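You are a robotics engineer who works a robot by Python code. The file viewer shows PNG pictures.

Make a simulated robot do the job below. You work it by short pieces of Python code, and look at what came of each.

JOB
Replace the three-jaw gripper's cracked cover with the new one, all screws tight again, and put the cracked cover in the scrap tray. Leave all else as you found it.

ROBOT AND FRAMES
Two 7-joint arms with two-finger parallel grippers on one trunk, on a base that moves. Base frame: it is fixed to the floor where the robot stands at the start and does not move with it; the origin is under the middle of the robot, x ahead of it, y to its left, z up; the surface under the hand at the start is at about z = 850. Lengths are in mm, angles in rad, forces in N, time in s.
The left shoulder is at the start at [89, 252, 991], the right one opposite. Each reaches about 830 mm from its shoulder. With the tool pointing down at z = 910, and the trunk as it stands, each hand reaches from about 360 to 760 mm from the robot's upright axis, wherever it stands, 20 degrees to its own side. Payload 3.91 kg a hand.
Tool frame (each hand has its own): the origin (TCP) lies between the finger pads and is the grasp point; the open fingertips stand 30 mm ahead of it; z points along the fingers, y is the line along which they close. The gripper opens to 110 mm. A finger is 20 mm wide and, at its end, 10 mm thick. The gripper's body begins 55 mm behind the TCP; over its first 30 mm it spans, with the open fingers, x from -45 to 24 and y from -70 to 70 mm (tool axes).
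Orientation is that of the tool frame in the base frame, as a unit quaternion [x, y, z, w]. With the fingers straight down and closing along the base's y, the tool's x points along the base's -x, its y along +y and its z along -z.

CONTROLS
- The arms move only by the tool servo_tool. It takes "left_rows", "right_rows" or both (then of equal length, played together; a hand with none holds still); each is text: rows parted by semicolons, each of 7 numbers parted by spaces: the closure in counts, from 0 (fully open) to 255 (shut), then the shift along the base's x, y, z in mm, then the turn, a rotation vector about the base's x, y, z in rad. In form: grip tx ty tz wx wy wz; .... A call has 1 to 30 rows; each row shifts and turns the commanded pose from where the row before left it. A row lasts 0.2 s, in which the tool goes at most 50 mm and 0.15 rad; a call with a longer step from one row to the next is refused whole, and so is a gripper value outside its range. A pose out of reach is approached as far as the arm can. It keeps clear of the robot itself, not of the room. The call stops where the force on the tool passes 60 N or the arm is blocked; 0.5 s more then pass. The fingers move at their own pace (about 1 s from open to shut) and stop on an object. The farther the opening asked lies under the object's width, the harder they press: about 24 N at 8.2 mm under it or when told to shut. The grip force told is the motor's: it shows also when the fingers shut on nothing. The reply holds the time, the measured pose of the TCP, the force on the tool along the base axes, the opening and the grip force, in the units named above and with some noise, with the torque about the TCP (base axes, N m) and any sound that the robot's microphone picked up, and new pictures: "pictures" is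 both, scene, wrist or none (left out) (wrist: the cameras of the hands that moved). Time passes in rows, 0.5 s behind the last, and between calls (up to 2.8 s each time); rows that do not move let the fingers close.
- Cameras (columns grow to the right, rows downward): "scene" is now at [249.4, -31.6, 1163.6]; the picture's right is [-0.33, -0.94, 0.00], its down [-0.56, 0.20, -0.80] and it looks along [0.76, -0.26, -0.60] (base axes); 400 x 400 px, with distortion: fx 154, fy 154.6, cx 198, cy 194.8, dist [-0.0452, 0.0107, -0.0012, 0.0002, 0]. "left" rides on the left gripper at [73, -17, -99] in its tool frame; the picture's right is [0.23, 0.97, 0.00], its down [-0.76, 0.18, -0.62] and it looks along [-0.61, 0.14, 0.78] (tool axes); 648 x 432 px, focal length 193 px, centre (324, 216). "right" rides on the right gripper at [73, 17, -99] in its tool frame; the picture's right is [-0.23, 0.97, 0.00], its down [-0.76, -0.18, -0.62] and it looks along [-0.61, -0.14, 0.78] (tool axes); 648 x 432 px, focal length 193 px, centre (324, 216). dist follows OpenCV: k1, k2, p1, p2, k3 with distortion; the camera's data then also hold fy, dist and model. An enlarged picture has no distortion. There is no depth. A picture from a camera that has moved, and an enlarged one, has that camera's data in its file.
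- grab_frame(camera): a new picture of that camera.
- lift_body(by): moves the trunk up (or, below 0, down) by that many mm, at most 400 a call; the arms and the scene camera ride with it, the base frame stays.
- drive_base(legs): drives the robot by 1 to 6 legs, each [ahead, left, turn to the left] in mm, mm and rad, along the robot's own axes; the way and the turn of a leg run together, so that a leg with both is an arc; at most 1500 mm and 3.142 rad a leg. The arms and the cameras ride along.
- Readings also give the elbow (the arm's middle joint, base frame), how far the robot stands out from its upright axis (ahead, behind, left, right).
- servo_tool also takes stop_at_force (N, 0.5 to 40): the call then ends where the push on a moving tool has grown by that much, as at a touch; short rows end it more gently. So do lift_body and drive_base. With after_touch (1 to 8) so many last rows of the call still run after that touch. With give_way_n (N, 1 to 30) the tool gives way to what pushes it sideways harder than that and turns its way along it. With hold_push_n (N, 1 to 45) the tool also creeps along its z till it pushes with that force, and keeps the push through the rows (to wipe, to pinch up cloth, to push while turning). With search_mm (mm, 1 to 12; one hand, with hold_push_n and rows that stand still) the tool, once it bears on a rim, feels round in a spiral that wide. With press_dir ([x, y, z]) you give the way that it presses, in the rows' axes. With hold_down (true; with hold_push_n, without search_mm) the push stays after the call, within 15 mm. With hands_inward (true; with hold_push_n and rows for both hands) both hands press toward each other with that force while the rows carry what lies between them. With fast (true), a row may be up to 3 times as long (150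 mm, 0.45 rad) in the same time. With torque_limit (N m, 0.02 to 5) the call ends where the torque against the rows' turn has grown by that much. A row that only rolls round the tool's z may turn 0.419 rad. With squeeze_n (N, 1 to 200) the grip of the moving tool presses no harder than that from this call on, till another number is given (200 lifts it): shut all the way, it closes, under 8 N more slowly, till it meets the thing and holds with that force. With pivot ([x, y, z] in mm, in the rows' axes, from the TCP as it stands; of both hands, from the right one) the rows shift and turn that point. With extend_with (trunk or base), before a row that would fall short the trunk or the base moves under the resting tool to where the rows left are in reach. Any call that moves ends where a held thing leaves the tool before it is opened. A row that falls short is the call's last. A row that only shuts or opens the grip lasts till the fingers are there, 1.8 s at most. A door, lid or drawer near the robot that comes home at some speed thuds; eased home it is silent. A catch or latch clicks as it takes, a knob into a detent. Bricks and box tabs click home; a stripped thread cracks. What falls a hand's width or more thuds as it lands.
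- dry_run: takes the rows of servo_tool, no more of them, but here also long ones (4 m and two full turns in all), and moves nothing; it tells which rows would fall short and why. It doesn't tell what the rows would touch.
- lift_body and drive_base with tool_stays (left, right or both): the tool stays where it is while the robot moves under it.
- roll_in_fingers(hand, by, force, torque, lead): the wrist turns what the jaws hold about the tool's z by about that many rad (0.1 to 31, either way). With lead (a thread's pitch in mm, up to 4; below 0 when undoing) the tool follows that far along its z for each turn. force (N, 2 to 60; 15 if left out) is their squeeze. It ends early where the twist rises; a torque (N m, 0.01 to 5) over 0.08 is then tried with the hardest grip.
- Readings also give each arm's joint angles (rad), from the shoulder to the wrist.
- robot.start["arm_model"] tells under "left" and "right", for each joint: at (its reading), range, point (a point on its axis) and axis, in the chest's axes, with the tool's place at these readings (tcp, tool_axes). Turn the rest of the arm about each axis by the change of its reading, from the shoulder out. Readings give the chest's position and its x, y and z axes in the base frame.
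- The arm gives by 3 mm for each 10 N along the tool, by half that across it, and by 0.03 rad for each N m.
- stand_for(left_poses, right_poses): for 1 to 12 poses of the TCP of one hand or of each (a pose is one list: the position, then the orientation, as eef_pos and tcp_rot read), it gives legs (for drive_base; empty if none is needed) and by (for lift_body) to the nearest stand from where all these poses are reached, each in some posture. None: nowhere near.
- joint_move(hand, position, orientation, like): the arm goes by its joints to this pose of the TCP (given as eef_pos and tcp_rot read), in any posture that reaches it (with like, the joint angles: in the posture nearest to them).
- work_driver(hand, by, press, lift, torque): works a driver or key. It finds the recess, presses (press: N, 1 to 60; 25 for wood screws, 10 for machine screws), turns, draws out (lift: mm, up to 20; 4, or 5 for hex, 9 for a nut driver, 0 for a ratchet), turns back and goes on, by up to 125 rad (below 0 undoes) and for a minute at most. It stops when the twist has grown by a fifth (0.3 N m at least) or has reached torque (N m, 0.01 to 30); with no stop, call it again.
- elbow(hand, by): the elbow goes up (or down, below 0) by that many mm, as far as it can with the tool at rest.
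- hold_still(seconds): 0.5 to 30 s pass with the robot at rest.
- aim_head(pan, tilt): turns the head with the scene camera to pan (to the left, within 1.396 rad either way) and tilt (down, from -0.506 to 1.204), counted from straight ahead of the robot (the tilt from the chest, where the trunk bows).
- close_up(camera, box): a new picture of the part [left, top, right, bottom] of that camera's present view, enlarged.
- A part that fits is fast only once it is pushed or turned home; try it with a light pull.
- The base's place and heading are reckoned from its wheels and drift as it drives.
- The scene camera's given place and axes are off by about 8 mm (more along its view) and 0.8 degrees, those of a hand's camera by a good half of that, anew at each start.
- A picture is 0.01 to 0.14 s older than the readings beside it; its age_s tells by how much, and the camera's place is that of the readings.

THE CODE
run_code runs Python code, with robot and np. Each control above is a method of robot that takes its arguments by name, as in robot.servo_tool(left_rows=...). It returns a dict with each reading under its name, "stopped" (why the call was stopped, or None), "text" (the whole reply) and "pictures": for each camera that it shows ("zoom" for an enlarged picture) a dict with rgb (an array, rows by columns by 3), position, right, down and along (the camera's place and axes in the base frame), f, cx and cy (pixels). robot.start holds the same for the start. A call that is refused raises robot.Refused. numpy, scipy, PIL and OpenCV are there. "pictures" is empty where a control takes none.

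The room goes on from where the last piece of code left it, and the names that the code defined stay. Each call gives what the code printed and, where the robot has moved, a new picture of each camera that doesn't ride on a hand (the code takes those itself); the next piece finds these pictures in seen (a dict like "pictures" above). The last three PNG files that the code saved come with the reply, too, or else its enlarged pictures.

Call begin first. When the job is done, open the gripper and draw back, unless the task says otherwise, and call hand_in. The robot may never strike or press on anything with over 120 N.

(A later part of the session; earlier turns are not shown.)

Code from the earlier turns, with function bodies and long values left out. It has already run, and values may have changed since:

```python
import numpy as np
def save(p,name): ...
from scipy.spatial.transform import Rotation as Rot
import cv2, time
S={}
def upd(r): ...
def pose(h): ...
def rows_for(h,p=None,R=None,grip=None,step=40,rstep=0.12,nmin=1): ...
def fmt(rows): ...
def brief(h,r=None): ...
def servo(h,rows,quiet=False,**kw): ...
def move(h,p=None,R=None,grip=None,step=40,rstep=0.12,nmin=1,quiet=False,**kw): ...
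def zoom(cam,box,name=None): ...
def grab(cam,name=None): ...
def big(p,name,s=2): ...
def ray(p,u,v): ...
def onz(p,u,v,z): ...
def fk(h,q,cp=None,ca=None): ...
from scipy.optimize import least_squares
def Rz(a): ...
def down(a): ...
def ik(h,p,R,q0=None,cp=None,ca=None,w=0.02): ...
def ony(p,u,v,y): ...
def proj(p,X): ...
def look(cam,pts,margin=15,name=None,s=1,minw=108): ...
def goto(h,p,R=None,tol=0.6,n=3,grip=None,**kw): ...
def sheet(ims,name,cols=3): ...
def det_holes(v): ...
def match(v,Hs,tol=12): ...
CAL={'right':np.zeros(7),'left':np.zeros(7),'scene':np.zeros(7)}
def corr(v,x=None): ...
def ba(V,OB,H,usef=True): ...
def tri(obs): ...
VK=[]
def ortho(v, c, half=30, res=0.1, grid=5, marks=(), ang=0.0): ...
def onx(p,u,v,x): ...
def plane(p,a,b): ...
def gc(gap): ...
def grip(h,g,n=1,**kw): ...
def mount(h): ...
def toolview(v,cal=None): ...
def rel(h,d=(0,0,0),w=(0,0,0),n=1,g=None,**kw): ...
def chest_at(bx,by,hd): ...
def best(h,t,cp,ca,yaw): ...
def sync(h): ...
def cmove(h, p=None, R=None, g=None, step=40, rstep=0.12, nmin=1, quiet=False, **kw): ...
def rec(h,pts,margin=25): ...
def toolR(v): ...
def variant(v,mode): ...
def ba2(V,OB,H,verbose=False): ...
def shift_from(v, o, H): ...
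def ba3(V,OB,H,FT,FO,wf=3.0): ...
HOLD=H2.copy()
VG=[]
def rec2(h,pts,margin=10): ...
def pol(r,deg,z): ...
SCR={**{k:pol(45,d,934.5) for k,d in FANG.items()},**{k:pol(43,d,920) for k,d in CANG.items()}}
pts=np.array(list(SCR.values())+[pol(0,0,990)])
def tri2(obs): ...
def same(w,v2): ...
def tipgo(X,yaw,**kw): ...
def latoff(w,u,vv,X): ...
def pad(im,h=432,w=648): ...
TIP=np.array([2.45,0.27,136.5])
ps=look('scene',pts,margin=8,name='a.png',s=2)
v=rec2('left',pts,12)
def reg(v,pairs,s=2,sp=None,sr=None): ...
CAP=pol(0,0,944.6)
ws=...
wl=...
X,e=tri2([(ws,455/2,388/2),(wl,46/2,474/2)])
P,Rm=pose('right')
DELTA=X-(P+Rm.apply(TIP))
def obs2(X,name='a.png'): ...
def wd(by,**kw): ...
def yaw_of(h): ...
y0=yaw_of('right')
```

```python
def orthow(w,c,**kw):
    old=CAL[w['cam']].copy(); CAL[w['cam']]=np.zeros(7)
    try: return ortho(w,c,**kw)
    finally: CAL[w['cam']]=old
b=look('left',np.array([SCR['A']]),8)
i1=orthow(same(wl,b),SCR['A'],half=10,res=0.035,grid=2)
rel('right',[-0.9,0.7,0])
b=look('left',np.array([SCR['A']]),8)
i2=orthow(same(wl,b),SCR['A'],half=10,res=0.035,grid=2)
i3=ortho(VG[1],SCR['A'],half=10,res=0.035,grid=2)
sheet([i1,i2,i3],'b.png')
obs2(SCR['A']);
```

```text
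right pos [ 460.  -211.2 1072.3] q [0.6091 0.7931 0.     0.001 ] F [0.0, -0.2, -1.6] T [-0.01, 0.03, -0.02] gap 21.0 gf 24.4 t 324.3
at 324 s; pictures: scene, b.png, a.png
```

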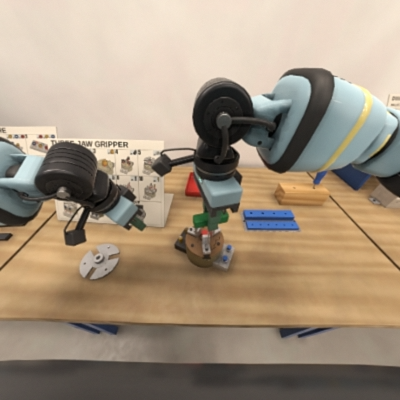

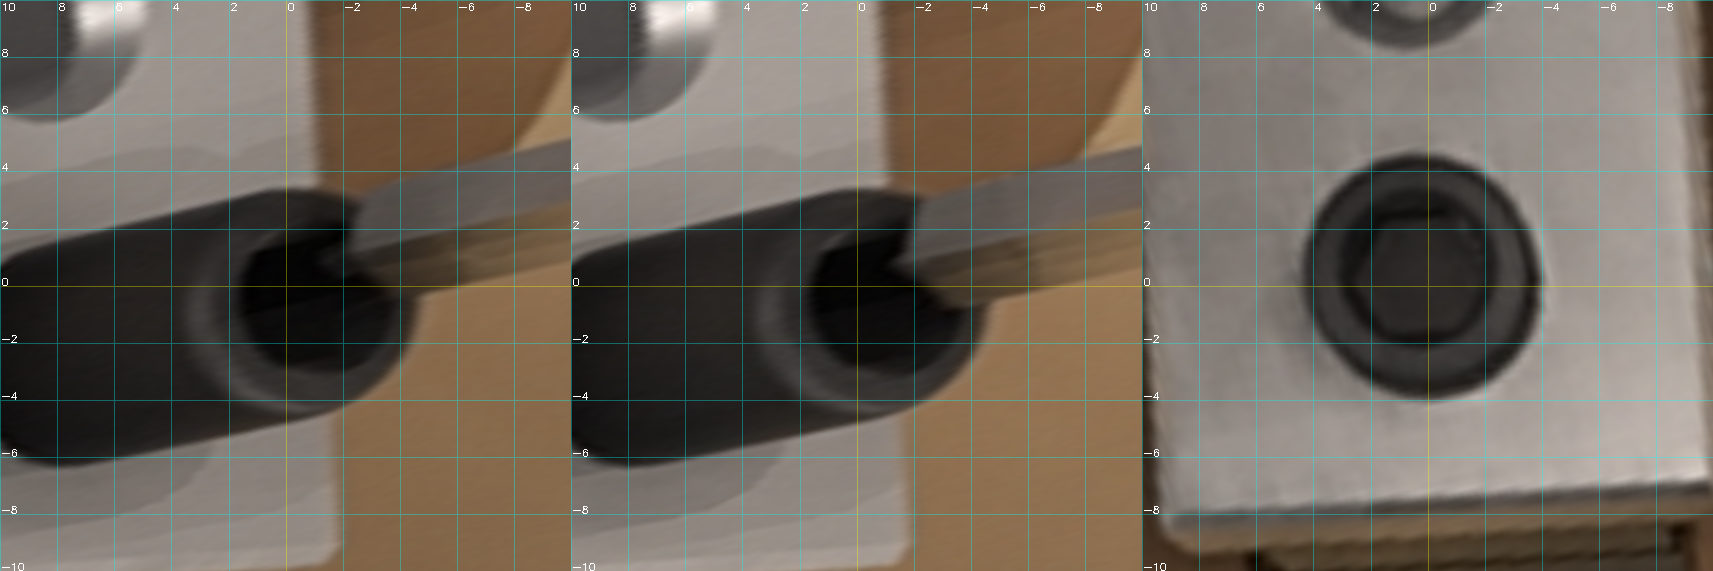

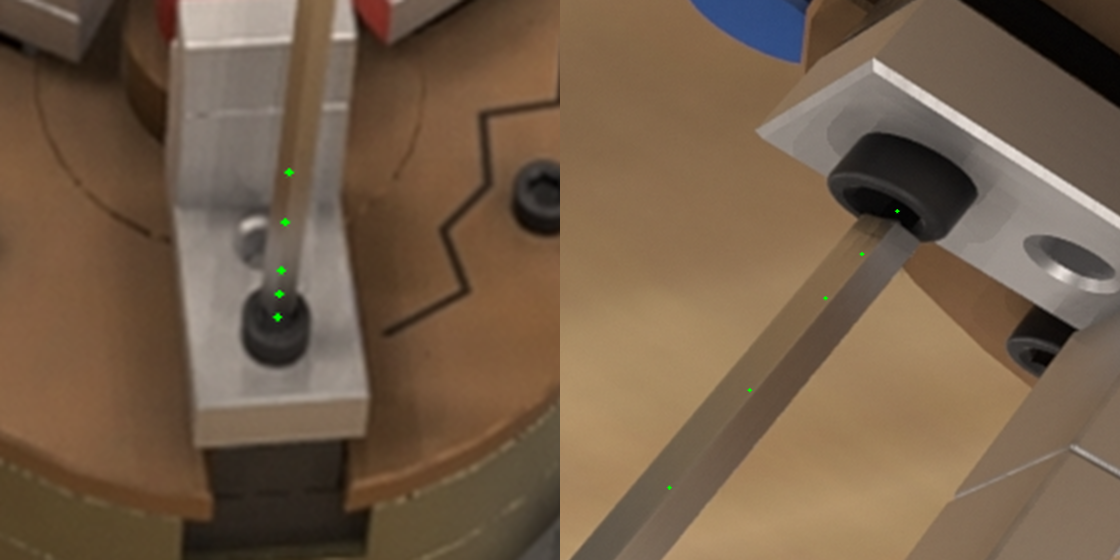

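```python
rel('right',[-1.0,0,0])
ims=obs2(SCR['A'],None)
def tippivot(): return list(pose('right')[1].apply(TIP))
r=rel('right',n=5,hold_push_n=5); print(r['text'][-400:])
ims+=obs2(SCR['A'],None)
r=rel('right',w=[0,0,-0.4],n=10,hold_push_n=5,pivot=tippivot()); print(r['text'][-400:])
ims+=obs2(SCR['A'],None)
sheet([ims[i] for i in(0,2,4,1,3,5)],'a.png',3)
```

```text
right pos [ 459.3 -212.2 1072.9] q [0.6091 0.7931 0.001  0.001 ] F [0.6, 0.8, -0.9] T [0.04, 0.04, 0.0] gap 21.0 gf 24.3 t 324.9 
right pos [ 458.  -212.3 1071.7] q [0.6091 0.7931 0.001  0.    ] F [1.2, -0.3, 4.3] T [-0.04, 0.02, 0.02] gap 21.0 gf 24.5 t 326.1 
, -0.284]
right_elbow: [424.4, -514.7, 1213.8]
right joints allow a turn about the tool's z of: [3.665, -2.618]
trunk travel left (down, up): [-398.0, 117.0]
robot x, y, heading: [47.6, -183.9, -0.016]
stands out: [486.0, 292.0, 561.0, 380.0]
chest position: [92.4, -187.8, 1141.7]
chest axes: [[0.8904, -0.0156, -0.4549], [0.0175, 0.9998, 0.0], [0.4548, -0.008, 0.8905]]
head pan, tilt: [0.002, 0.7]
right pos [ 460.2 -213.5 1069.4] q [ 0.7539  0.6569 -0.003   0.001 ] F [0.8, -0.3, -0.5] T [0.0, -0.02, -0.02] gap 21.0 gf 24.3 t 328.5 
, 0.103]
right_elbow: [422.9, -517.0, 1221.5]
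right joints allow a turn about the tool's z of: [3.316, -3.142]
trunk travel left (down, up): [-398.0, 117.0]
robot x, y, heading: [47.6, -183.9, -0.016]
stands out: [486.0, 292.0, 561.0, 378.0]
chest position: [92.7, -187.7, 1141.7]
chest axes: [[0.8903, -0.0156, -0.4552], [0.0175, 0.9998, 0.0], [0.4551, -0.0079, 0.8904]]
head pan, tilt: [0.002, 0.7]
at 329 s; pictures: scene, a.png
```

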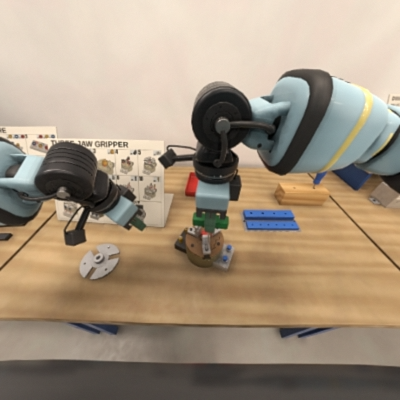

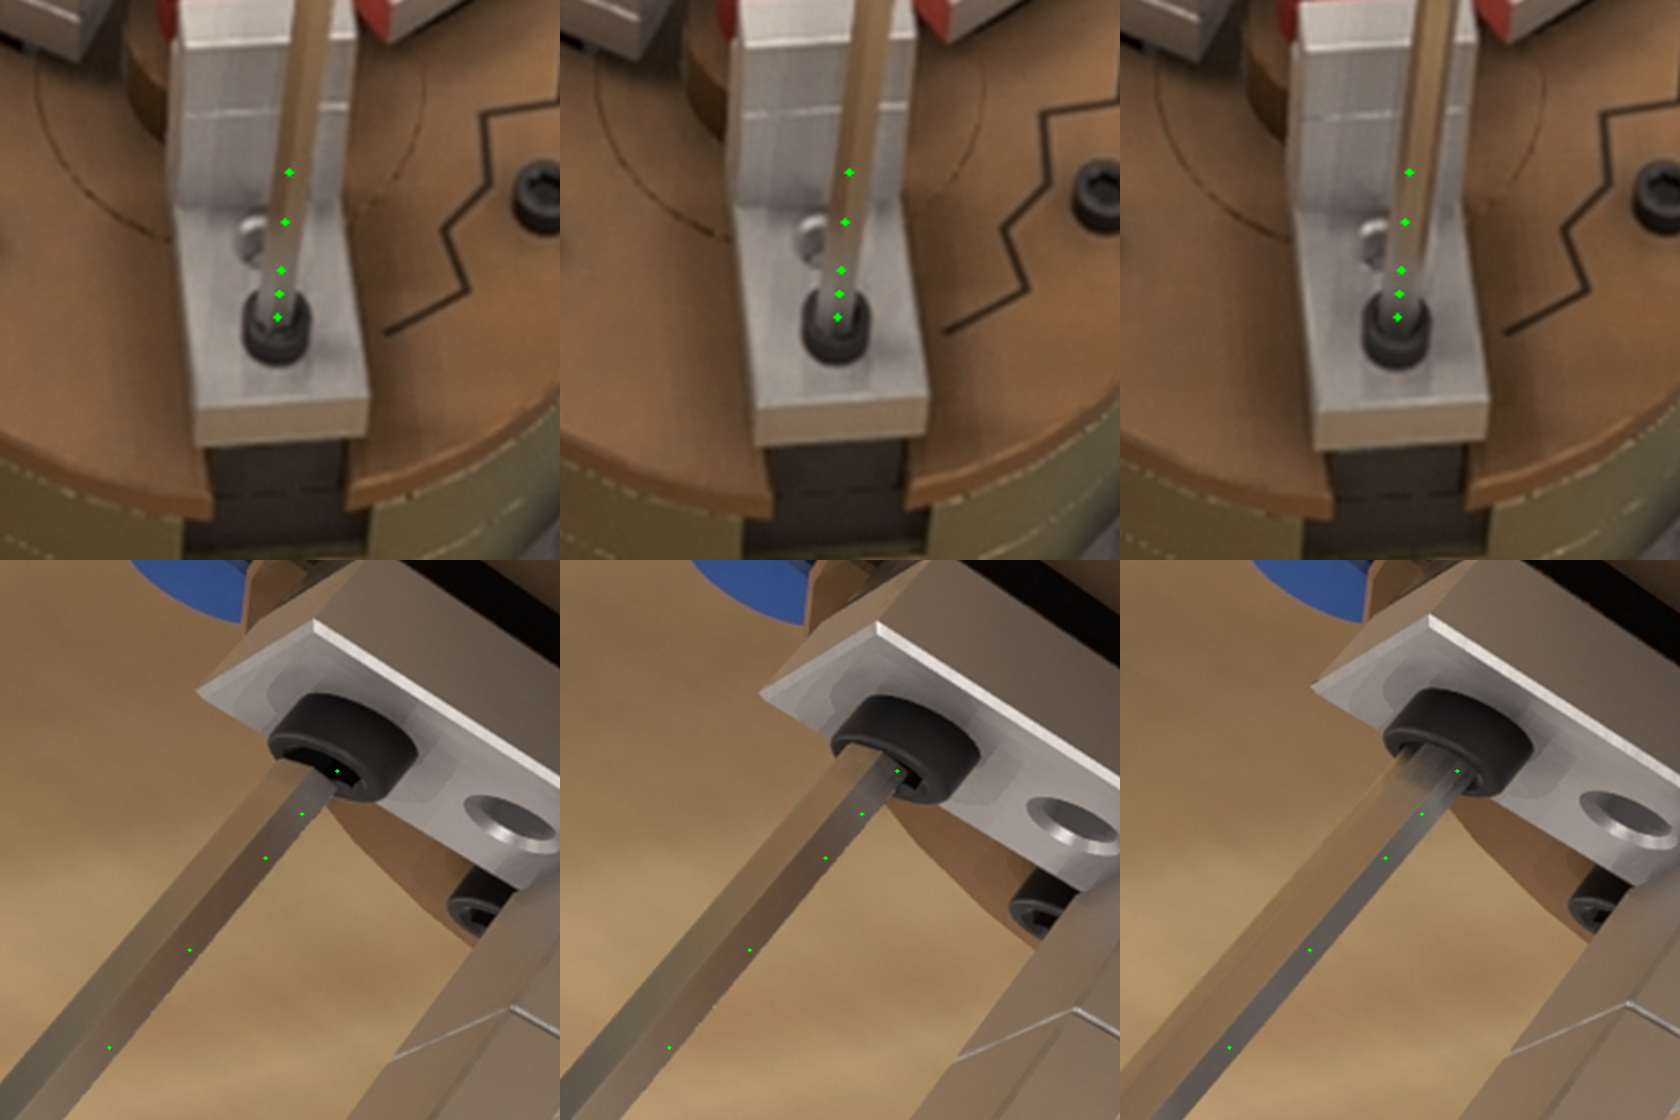

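```python
r=rel('right',n=5,hold_push_n=8)
for i in range(4):
    r=rel('right',w=[0,0,0.2],n=4,hold_push_n=8,pivot=tippivot()); print(yaw_of('right'))
ims=obs2(SCR['A'],'a.png')
ps2=look('scene',pts,margin=8,name='b.png',s=2)
```

```text
right pos [ 460.1 -213.4 1069.1] q [ 0.753  0.658 -0.002  0.002] F [-0.6, -0.3, 7.3] T [-0.04, 0.01, -0.01] gap 21.0 gf 23.7 t 329.7 
right pos [ 457.7 -211.7 1069. ] q [0.6858 0.7278 0.001  0.005 ] F [1.2, -0.8, 6.6] T [-0.07, -0.21, 0.03] gap 21.0 gf 24.1 t 331.0 
-1.5114323843640456
right pos [ 457.2 -212.7 1069.4] q [0.608 0.794 0.001 0.004] F [0.8, 0.7, 6.8] T [-0.02, -0.09, -0.01] gap 21.0 gf 24.0 t 332.3 
-1.3070181163195054
right pos [ 459.3 -212.7 1069. ] q [0.5262 0.8503 0.001  0.002 ] F [0.6, -1.4, 6.6] T [-0.09, -0.12, -0.02] gap 21.0 gf 23.7 t 333.5 
-1.1082954215908143
right pos [ 459.4 -213.3 1067.7] q [0.44  0.898 0.004 0.002] F [-0.6, 0.1, 7.3] T [0.04, 0.02, 0.0] gap 21.0 gf 24.1 t 334.7 
-0.9111957088572084
at 335 s; pictures: scene, a.png, b.png
```

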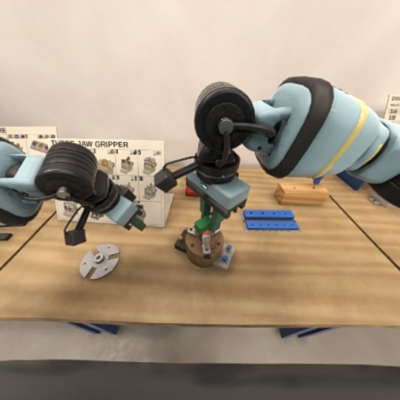

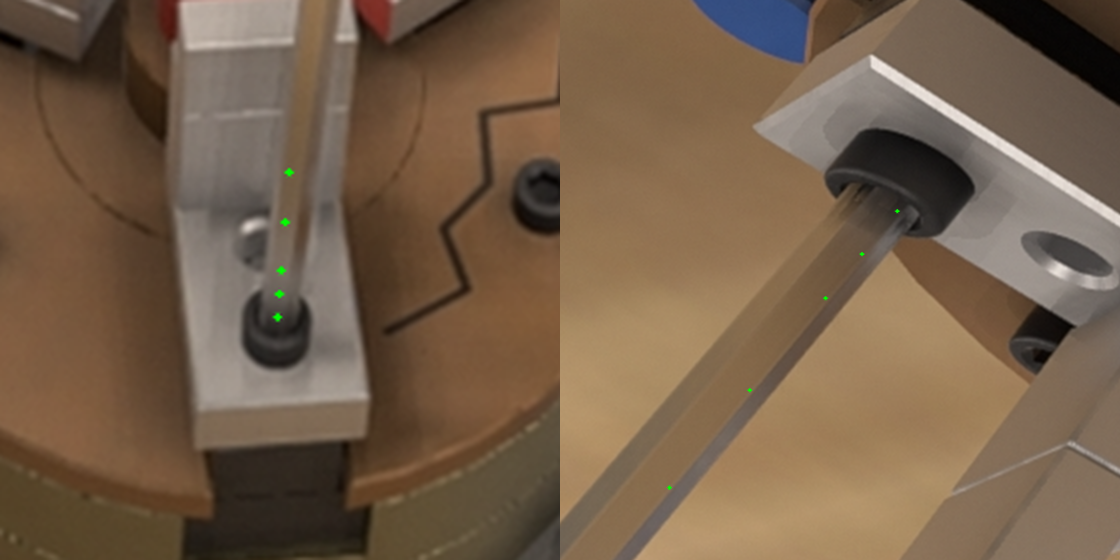

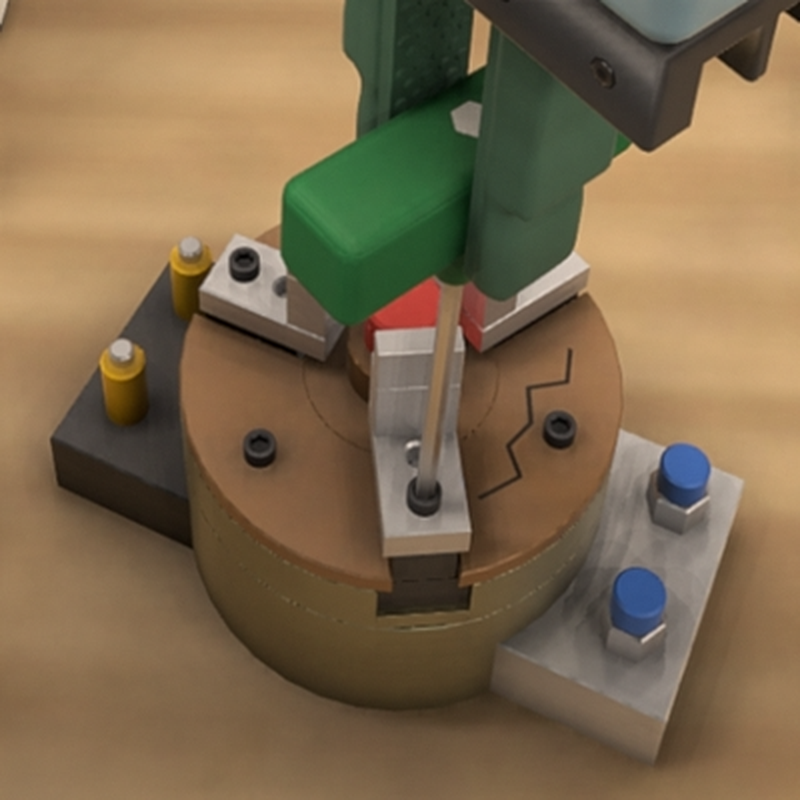

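```python
sync('right'); P,Rm=pose('right')
rel('right',[0,0,10],n=3,stop_at_force=6); sync('right')
cmove('right',P+[0,0,50])
CAL['right']=np.r_[CAL['right'][:6],0]
cmove('right',np.array([460,-211,1115])+Rz(-0.9).apply([60,0,0]),down(-0.9))
vr=rec2('right',np.array([SCR['A']-DELTA]),10); big(vr,'a.png')
vr2=look('right',np.array([SCR['B']-DELTA]),10)
sheet([ortho(vr,SCR['A']-DELTA,half=12,res=0.04,grid=4),ortho(vr2,SCR['B']-DELTA,half=12,res=0.04,grid=4),ortho(VG[2],SCR['B'],half=12,res=0.04,grid=4)],'b.png')
```

```text
right pos [ 458.4 -214.3 1075.9] q [0.4392 0.8984 0.001  0.    ] F [-0.2, 0.3, -0.9] T [-0.03, -0.01, 0.06] gap 21.0 gf 23.6 t 335.7 
right pos [ 459.3 -214.8 1118.7] q [ 0.4392  0.8984  0.001  -0.001 ] F [-0.2, -0.2, 0.0] T [-0.03, 0.02, 0.0] gap 21.0 gf 24.9 t 336.6 
right pos [ 499.4 -260.7 1114.9] q [0.434  0.9009 0.     0.001 ] F [-0.1, 0.6, -1.4] T [-0.02, -0.03, 0.01] gap 21.0 gf 24.4 t 337.5
at 338 s; pictures: scene, a.png, b.png
```

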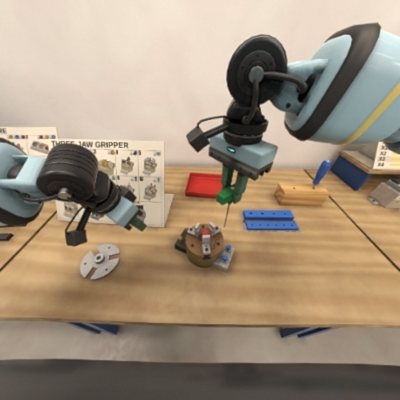

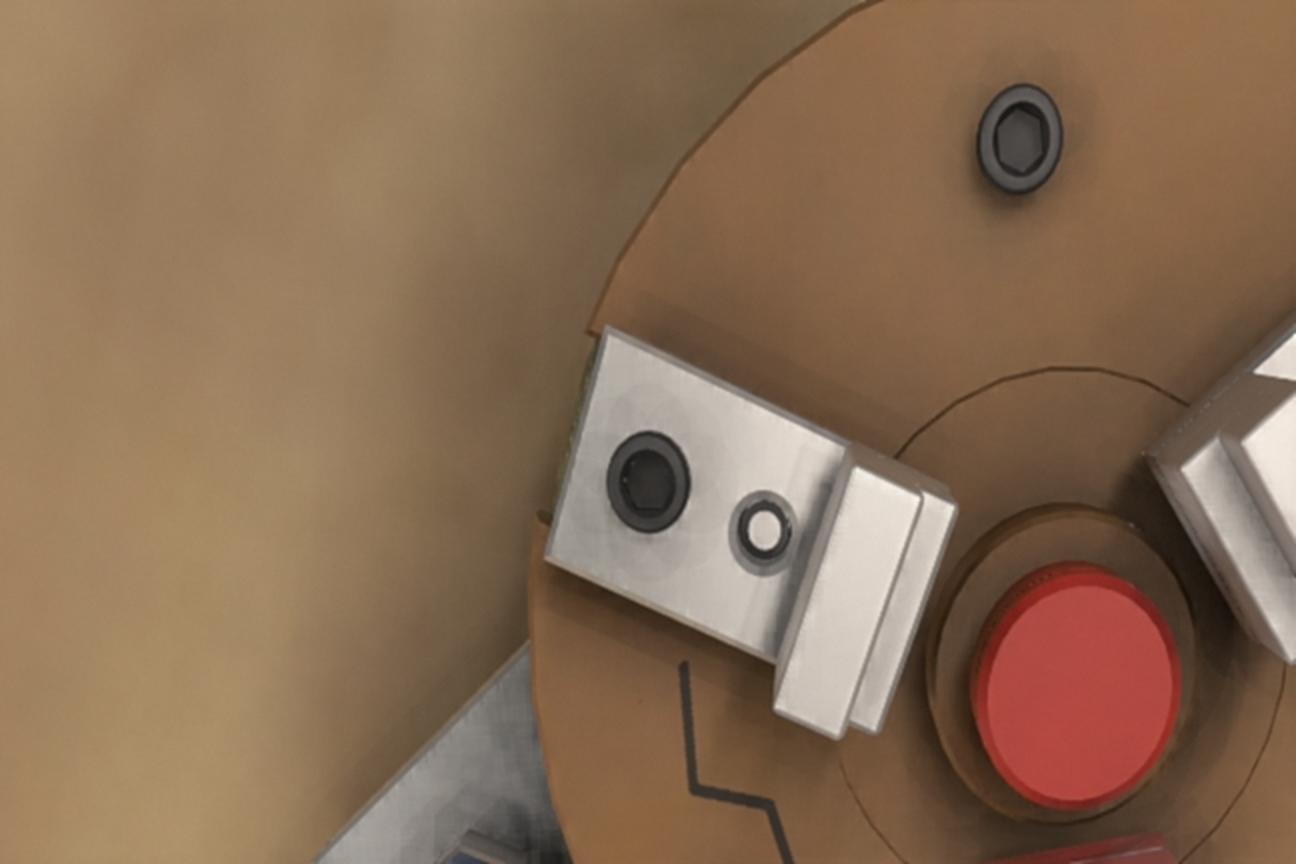

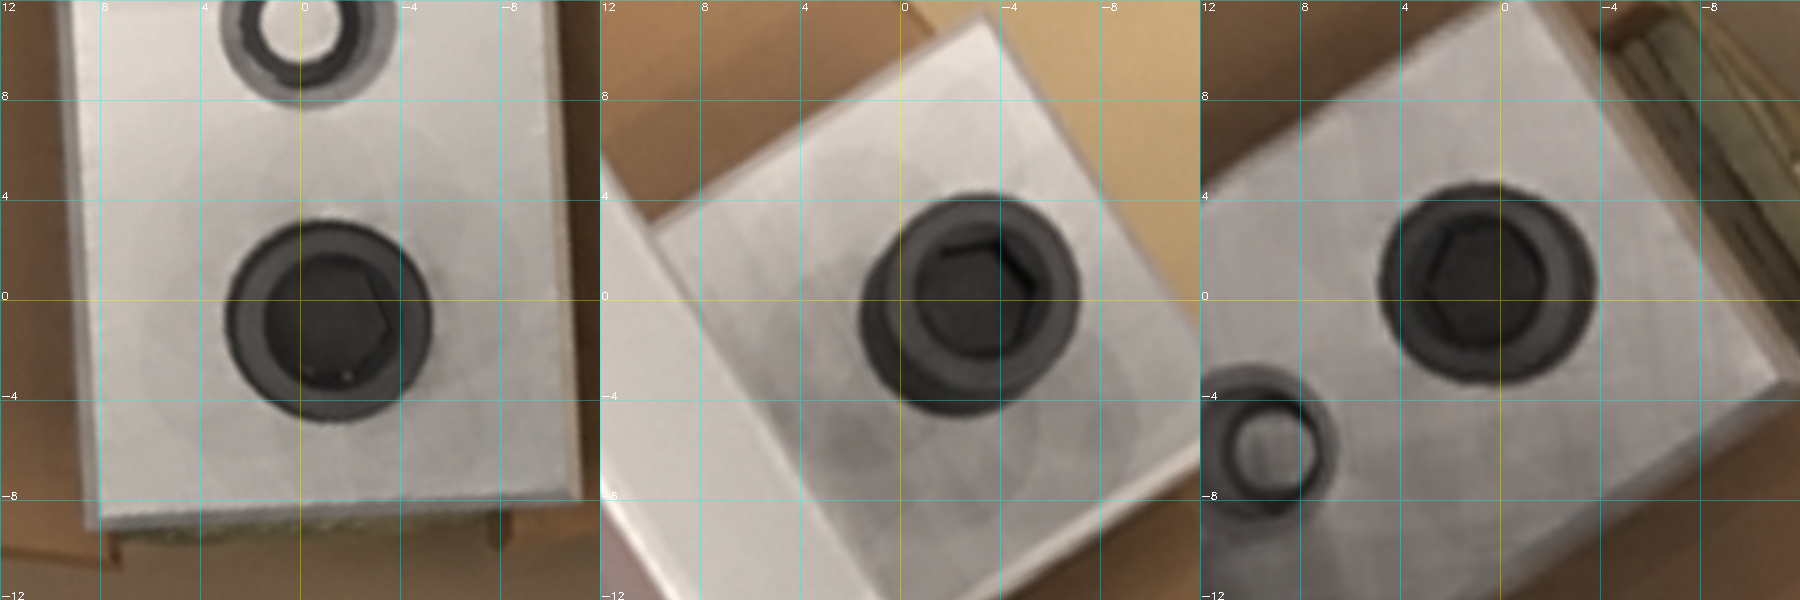

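```python
SCR['A']=SCR['A']+[-0.5,-0.3,0]
DELTA=np.array([0.3,-4.0,0.0])
tipgo(SCR['A']-DELTA+[0,0,40],-0.9)
tipgo(SCR['A']-DELTA+[0,0,3],-0.9,step=12)
upd(robot.hold_still(seconds=0.5))
ims=obs2(SCR['A'],None)
r=rel('right',n=3,hold_push_n=8,search_mm=2.5); print(r['text'][-300:])
ims+=obs2(SCR['A'],None)
sheet([ims[i] for i in(0,2,1,3)],'a.png',2)
```

```text
right pos [ 461.8 -210.8 1112.7] q [0.4348 0.9005 0.     0.001 ] F [-0.7, -0.2, -0.5] T [0.02, -0.01, -0.02] gap 21.0 gf 23.8 t 338.8 
right pos [ 460.2 -212.8 1072.5] q [0.434  0.9009 0.     0.    ] F [0.4, -0.7, -0.3] T [-0.01, 0.02, 0.01] gap 21.0 gf 23.6 t 339.9 
right pos [ 454.5 -213.8 1069.1] q [0.4319 0.9018 0.007  0.015 ] F [2.5, 2.1, 6.8] T [0.21, -0.29, -0.01] gap 21.0 gf 24.0 t 357.4 
, -3.1]
trunk travel left (down, up): [-401.0, 113.0]
robot x, y, heading: [47.7, -184.0, -0.016]
stands out: [486.0, 291.0, 561.0, 383.0]
chest position: [91.9, -187.3, 1145.1]
chest axes: [[0.892, -0.0156, -0.4517], [0.0175, 0.9998, -0.0001], [0.4517, -0.0078, 0.8922]]
head pan, tilt: [0.002, 0.7]
at 357 s; pictures: scene, a.png
```

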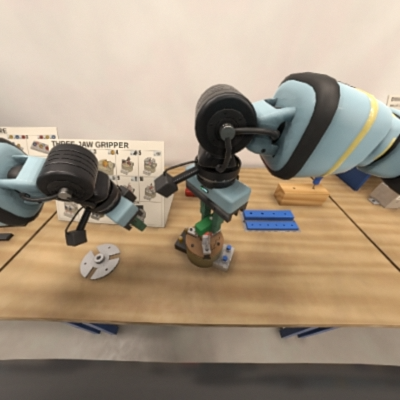

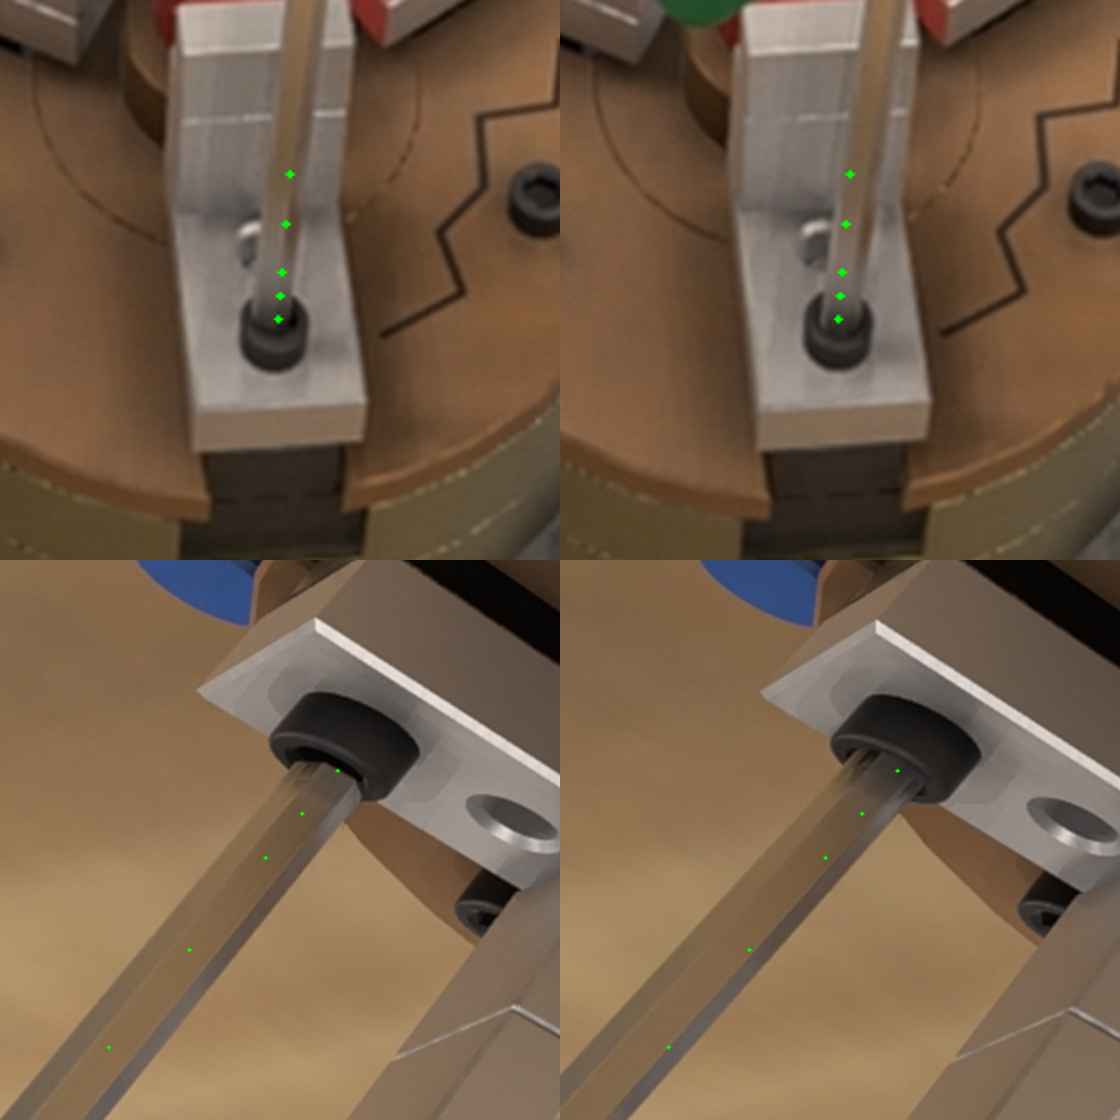

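```python
def extra(r): return {k:r[k] for k in r if k not in('text','pictures','time_s','stopped') and not k.startswith(('left_','right_','chest','trunk','robot','stands','head','left joints','right joints'))}
print(extra(r))
rel('right',[2.5,1.5,0],n=2)
upd(robot.hold_still(seconds=0.5)); brief('right')
for i in range(8):
    r=rel('right',w=[0,0,-0.15],n=3,hold_push_n=8,pivot=tippivot(),torque_limit=0.3); print('   ',round(yaw_of('right'),3),extra(r))
    if r['stopped'] or abs(S['right_ft_torque'][2])>0.2: break
obs2(SCR['A']);
```

```text
{'the right tool went since the first touch': [-4.4, -1.9, -3.1]}
right pos [ 455.5 -213.7 1067.5] q [0.4331 0.9012 0.005  0.014 ] F [0.4, 0.7, 9.3] T [0.07, -0.01, 0.02] gap 21.0 gf 24.8 t 358.0 
right pos [ 455.6 -213.6 1067.5] q [0.4331 0.9012 0.004  0.014 ] F [0.2, 0.7, 9.2] T [0.08, -0.05, -0.02] gap 21.0 gf 24.1 t 358.5 
right pos [ 455.9 -213.7 1067.5] q [0.4988 0.8666 0.004  0.011 ] F [-0.3, 0.6, 6.9] T [0.13, -0.02, 0.01] gap 21.0 gf 23.9 t 359.4 
    -1.045 {}
right pos [ 455.9 -213.5 1068.7] q [0.5632 0.8262 0.003  0.012 ] F [1.1, 0.2, 9.5] T [0.06, 0.03, 0.04] gap 21.0 gf 24.0 t 360.5 
    -1.197 {}
right pos [ 455.5 -213.7 1068.7] q [0.6252 0.7803 0.004  0.013 ] F [0.7, -0.1, 6.7] T [0.12, -0.05, 0.02] gap 21.0 gf 23.8 t 361.6 
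    -1.351 {}
right pos [ 455.8 -211.7 1069.6] q [0.6811 0.7321 0.001  0.015 ] F [0.6, 0.5, 6.7] T [0.08, -0.03, 0.05] gap 21.0 gf 24.1 t 362.6 
    -1.499 {}
right pos [ 455.7 -211.8 1069.6] q [0.733 0.68  0.002 0.014] F [-0.1, 1.0, 6.7] T [0.05, 0.0, 0.02] gap 21.0 gf 23.5 t 363.6 
    -1.646 {}
right pos [ 455.9 -210.9 1069.9] q [ 0.7816  0.6236 -0.002   0.015 ] F [1.2, 0.5, 7.6] T [0.0, -0.05, 0.03] gap 21.0 gf 23.6 t 364.6 
    -1.795 {}
right pos [ 456.1 -210.7 1069.9] q [ 0.8242  0.5661 -0.004   0.013 ] F [0.4, 0.4, 6.2] T [-0.04, 0.02, 0.03] gap 21.0 gf 24.0 t 365.5 
    -1.938 {}
right pos [ 456.4 -210.4 1069.9] q [ 0.8671  0.498  -0.004   0.013 ] F [-0.6, -0.7, 6.8] T [-0.06, -0.04, 0.02] gap 21.0 gf 24.1 t 366.5 
    -2.099 {}
at 367 s; pictures: scene, a.png
```

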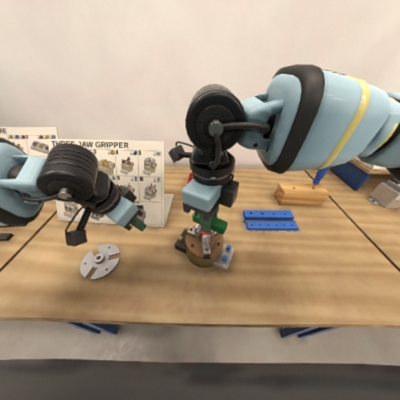

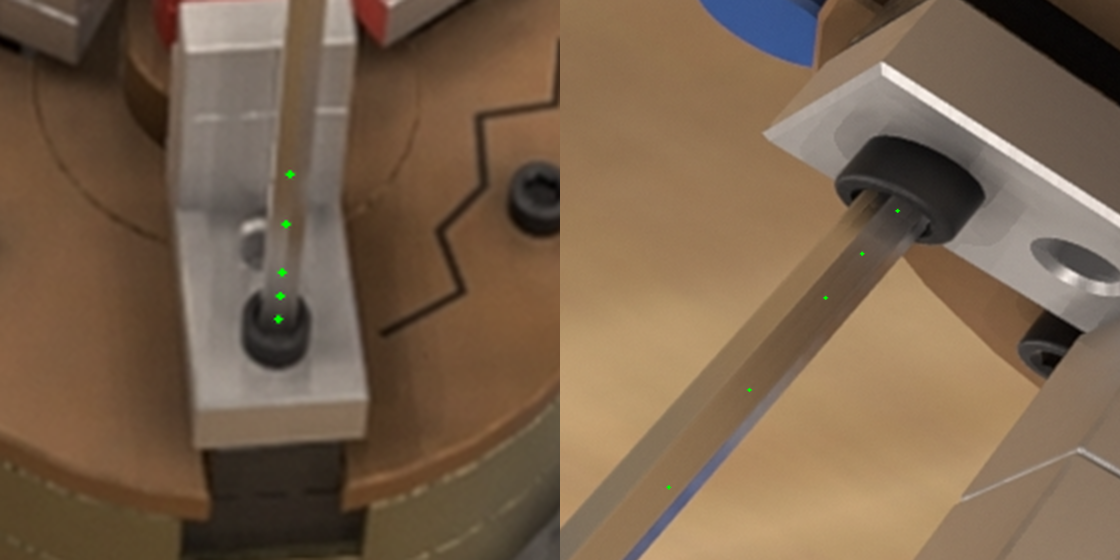

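```python
for i in range(7):
    r=rel('right',w=[0,0,-0.3],n=4,hold_push_n=8,pivot=tippivot(),torque_limit=0.3); print('   ',round(yaw_of('right'),3),extra(r),S['right_joint angles'][6])
    if r['stopped'] or abs(S['right_ft_torque'][2])>0.2: break
obs2(SCR['A']);
```

```text
right pos [ 456.8 -211.1 1068.2] q [ 0.9305  0.3662 -0.005   0.011 ] F [0.2, 1.2, 6.5] T [-0.03, 0.02, 0.02] gap 21.0 gf 24.1 t 367.7 
    -2.392 {} 0.768
right pos [ 456.1 -209.1 1068.4] q [ 0.9754  0.2201 -0.007   0.013 ] F [-0.3, -0.8, 7.5] T [-0.04, -0.08, 0.06] gap 21.0 gf 24.3 t 369.1 
    -2.698 {} 1.063
right pos [ 457.  -210.5 1069. ] q [ 0.9972  0.073  -0.013   0.009 ] F [-1.1, -0.6, 5.8] T [-0.08, 0.11, 0.01] gap 21.0 gf 24.1 t 370.4 
    -2.996 {} 1.337
right pos [ 458.8 -209.8 1069.2] q [ 0.9969 -0.077  -0.014   0.005 ] F [-1.8, -0.2, 9.5] T [0.06, 0.1, 0.07] gap 21.0 gf 23.8 t 371.6 
    2.987 {} 1.625
right pos [ 460.  -210.8 1070.3] q [ 0.9738 -0.227  -0.015   0.003 ] F [0.1, -0.1, 5.8] T [0.08, 0.0, -0.02] gap 21.0 gf 24.1 t 372.8 
    2.683 {} 1.909
right pos [ 459.5 -211.3 1070.3] q [ 0.929 -0.37  -0.012  0.   ] F [0.9, 0.4, 6.6] T [0.08, -0.04, 0.0] gap 21.0 gf 24.4 t 374.1 
    2.383 {} 2.204
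right pos [ 460.3 -211.1 1069.6] q [ 0.8652 -0.5011 -0.016   0.    ] F [0.0, 0.5, 7.2] T [0.09, -0.05, 0.05] gap 21.0 gf 24.4 t 375.3 
    2.091 {} 2.475
at 375 s; pictures: scene, a.png
```

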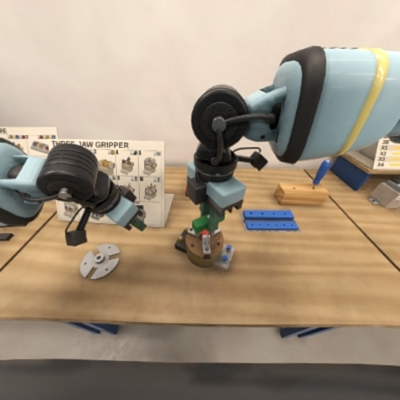

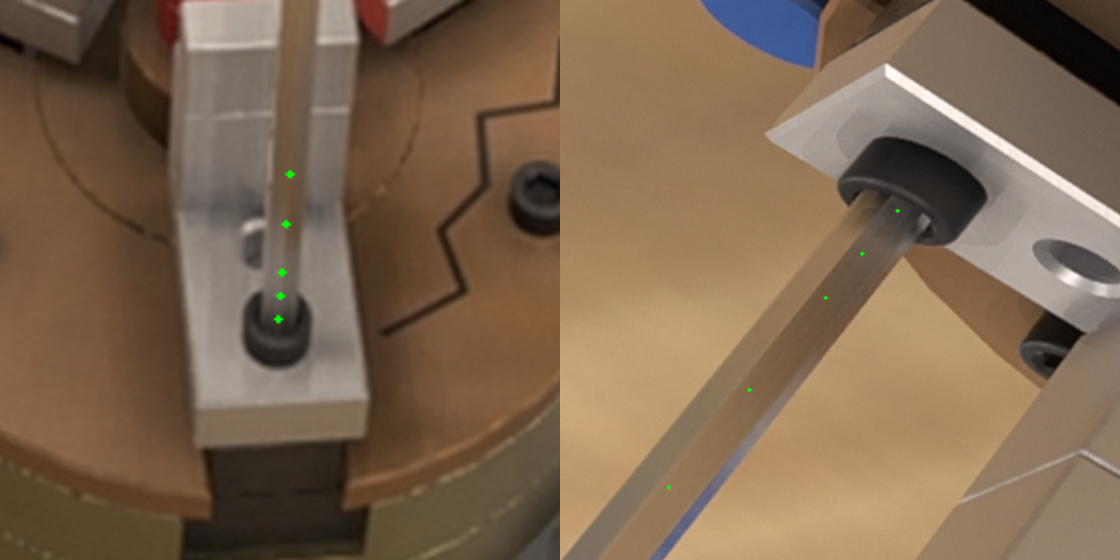

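```python
box=np.array([SCR['A'],SCR['A']+[0,0,105]])
k0=look('left',box,12); s0=look('scene',box,8); pin=pose('right')
rel('right',[0,0,6],n=2); upd(robot.hold_still(seconds=0.5)); brief('right')
k1=look('left',box,12); s1=look('scene',box,8)
sheet([k0['rgb'],k1['rgb']],'a.png',2)
sheet([cv2.resize(s['rgb'],None,fx=2,fy=2,interpolation=cv2.INTER_LANCZOS4) for s in(s0,s1)],'b.png',2)
obs2(SCR['A'],'c.png');
```

```text
right pos [ 458.9 -211.9 1072.3] q [ 0.863 -0.505 -0.014 -0.001] F [0.6, 0.8, 0.1] T [0.06, -0.09, 0.03] gap 21.0 gf 24.1 t 376.0 
right pos [ 459.  -211.8 1072.5] q [ 0.8634 -0.5042 -0.015   0.    ] F [-0.3, 0.1, -0.5] T [0.03, -0.02, 0.01] gap 21.0 gf 24.7 t 376.5
at 376 s; pictures: scene, a.png, b.png, c.png
```

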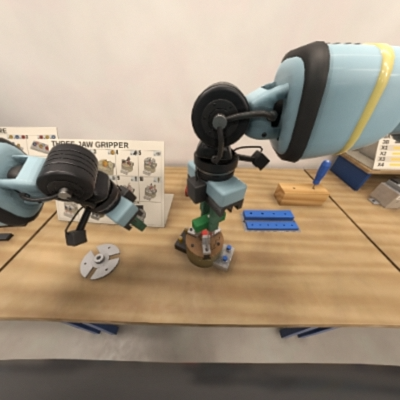

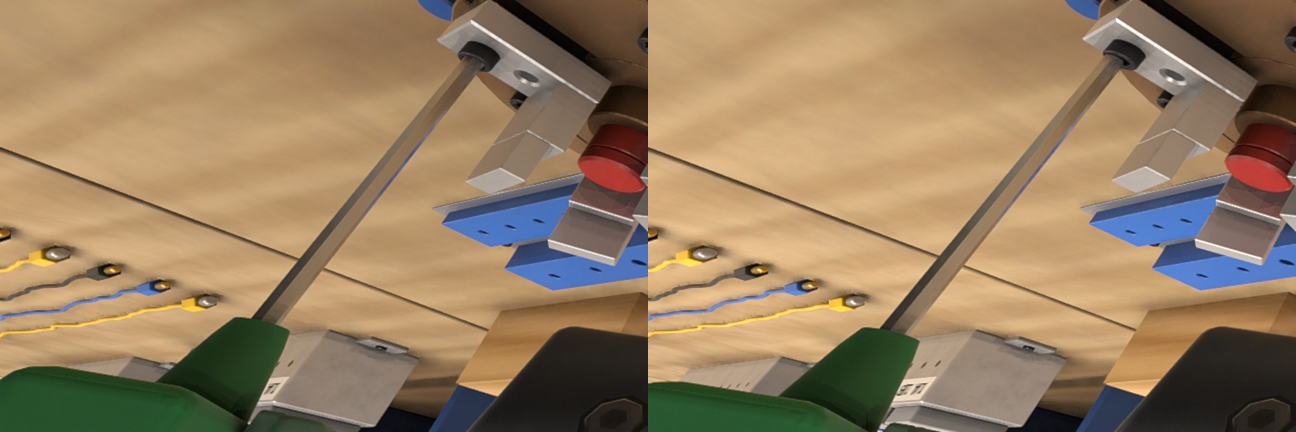

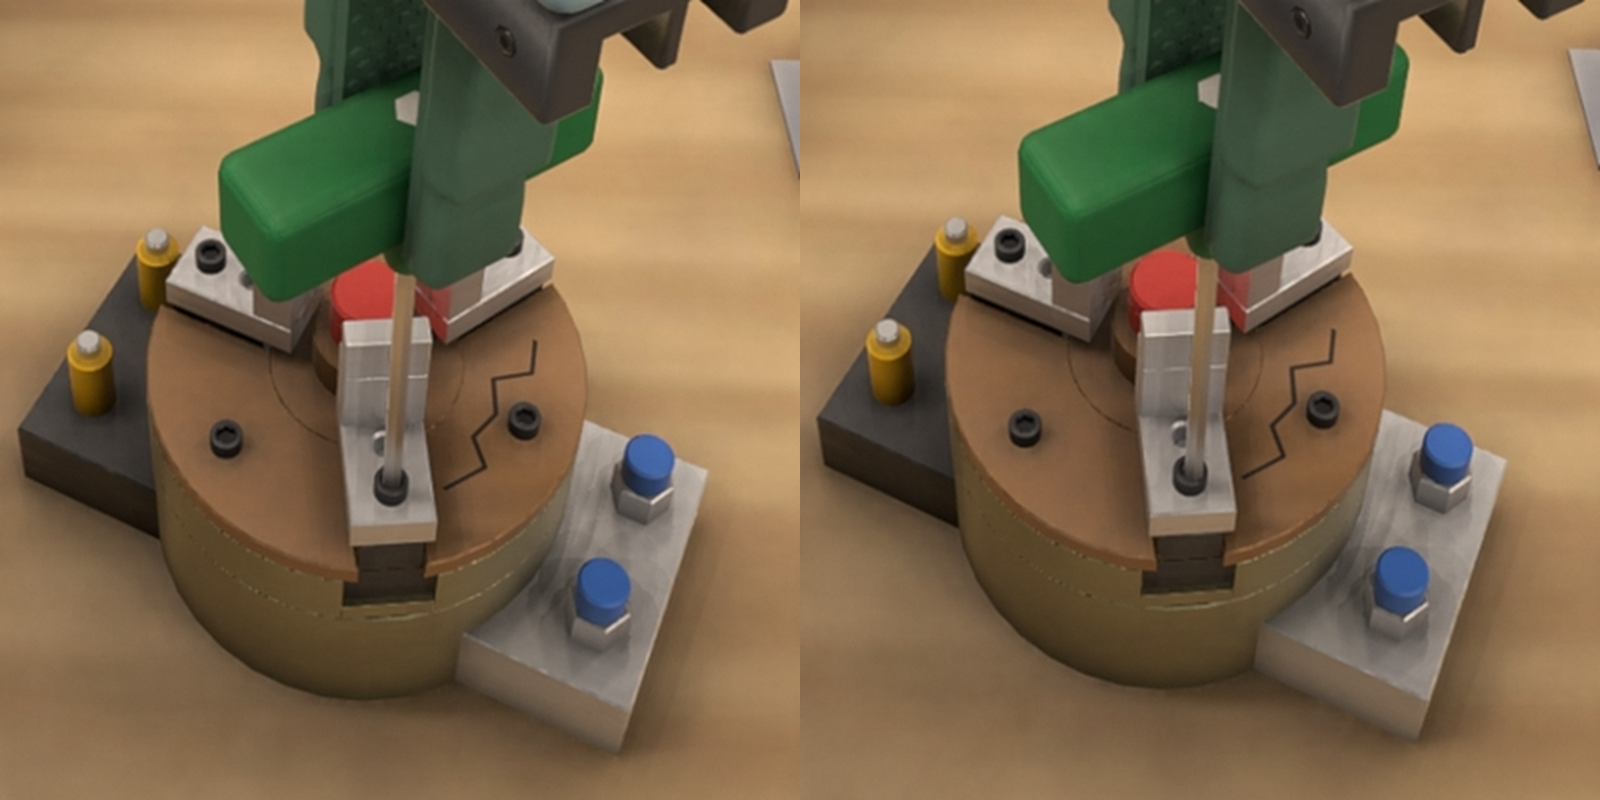

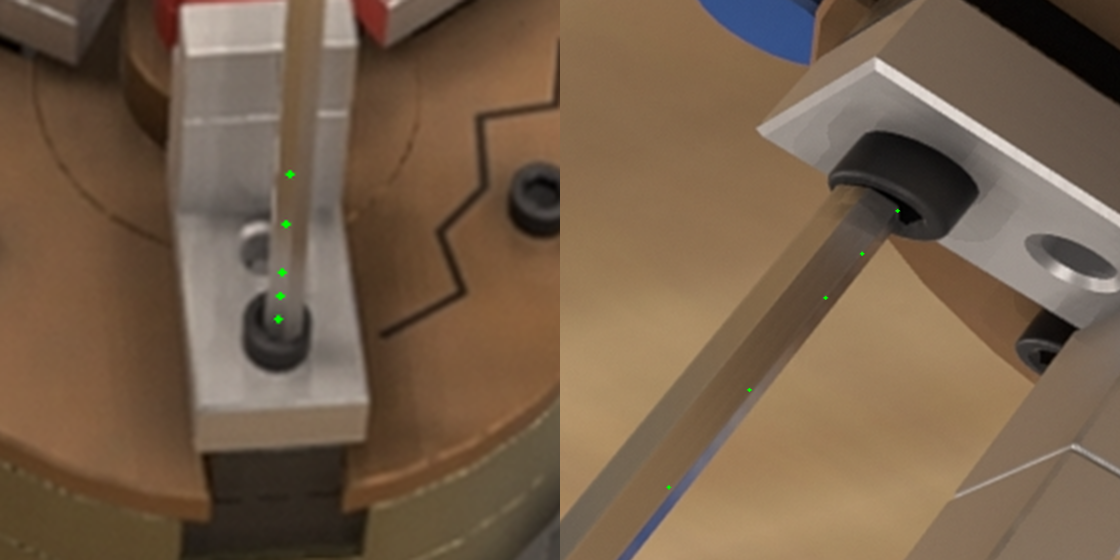

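```python
ims=[ortho(VK[2],[741.6,-690.5,922],half=12,res=0.04,grid=2),ortho(VK[1],[741.6,-690.5,922],half=12,res=0.04,grid=2),ortho(VK[4],[745.9,-606,922],half=12,res=0.04,grid=2)]
def bright(im,g=0.55): return (255*(im/255.)**g).astype(np.uint8)
ims+=[bright(ortho(vr,SCR['b']-DELTA,half=6,res=0.02,grid=1)),bright(ortho(VG[0],SCR['A'],half=6,res=0.02,grid=1))]
b=look('left',np.array([SCR['A']]),8)
ims+=[bright(orthow(same(wl,b),SCR['A']+[0,-1,0],half=6,res=0.02,grid=1))]
sheet(ims,'a.png',3)
```

```text
at 376 s; pictures: a.png
```

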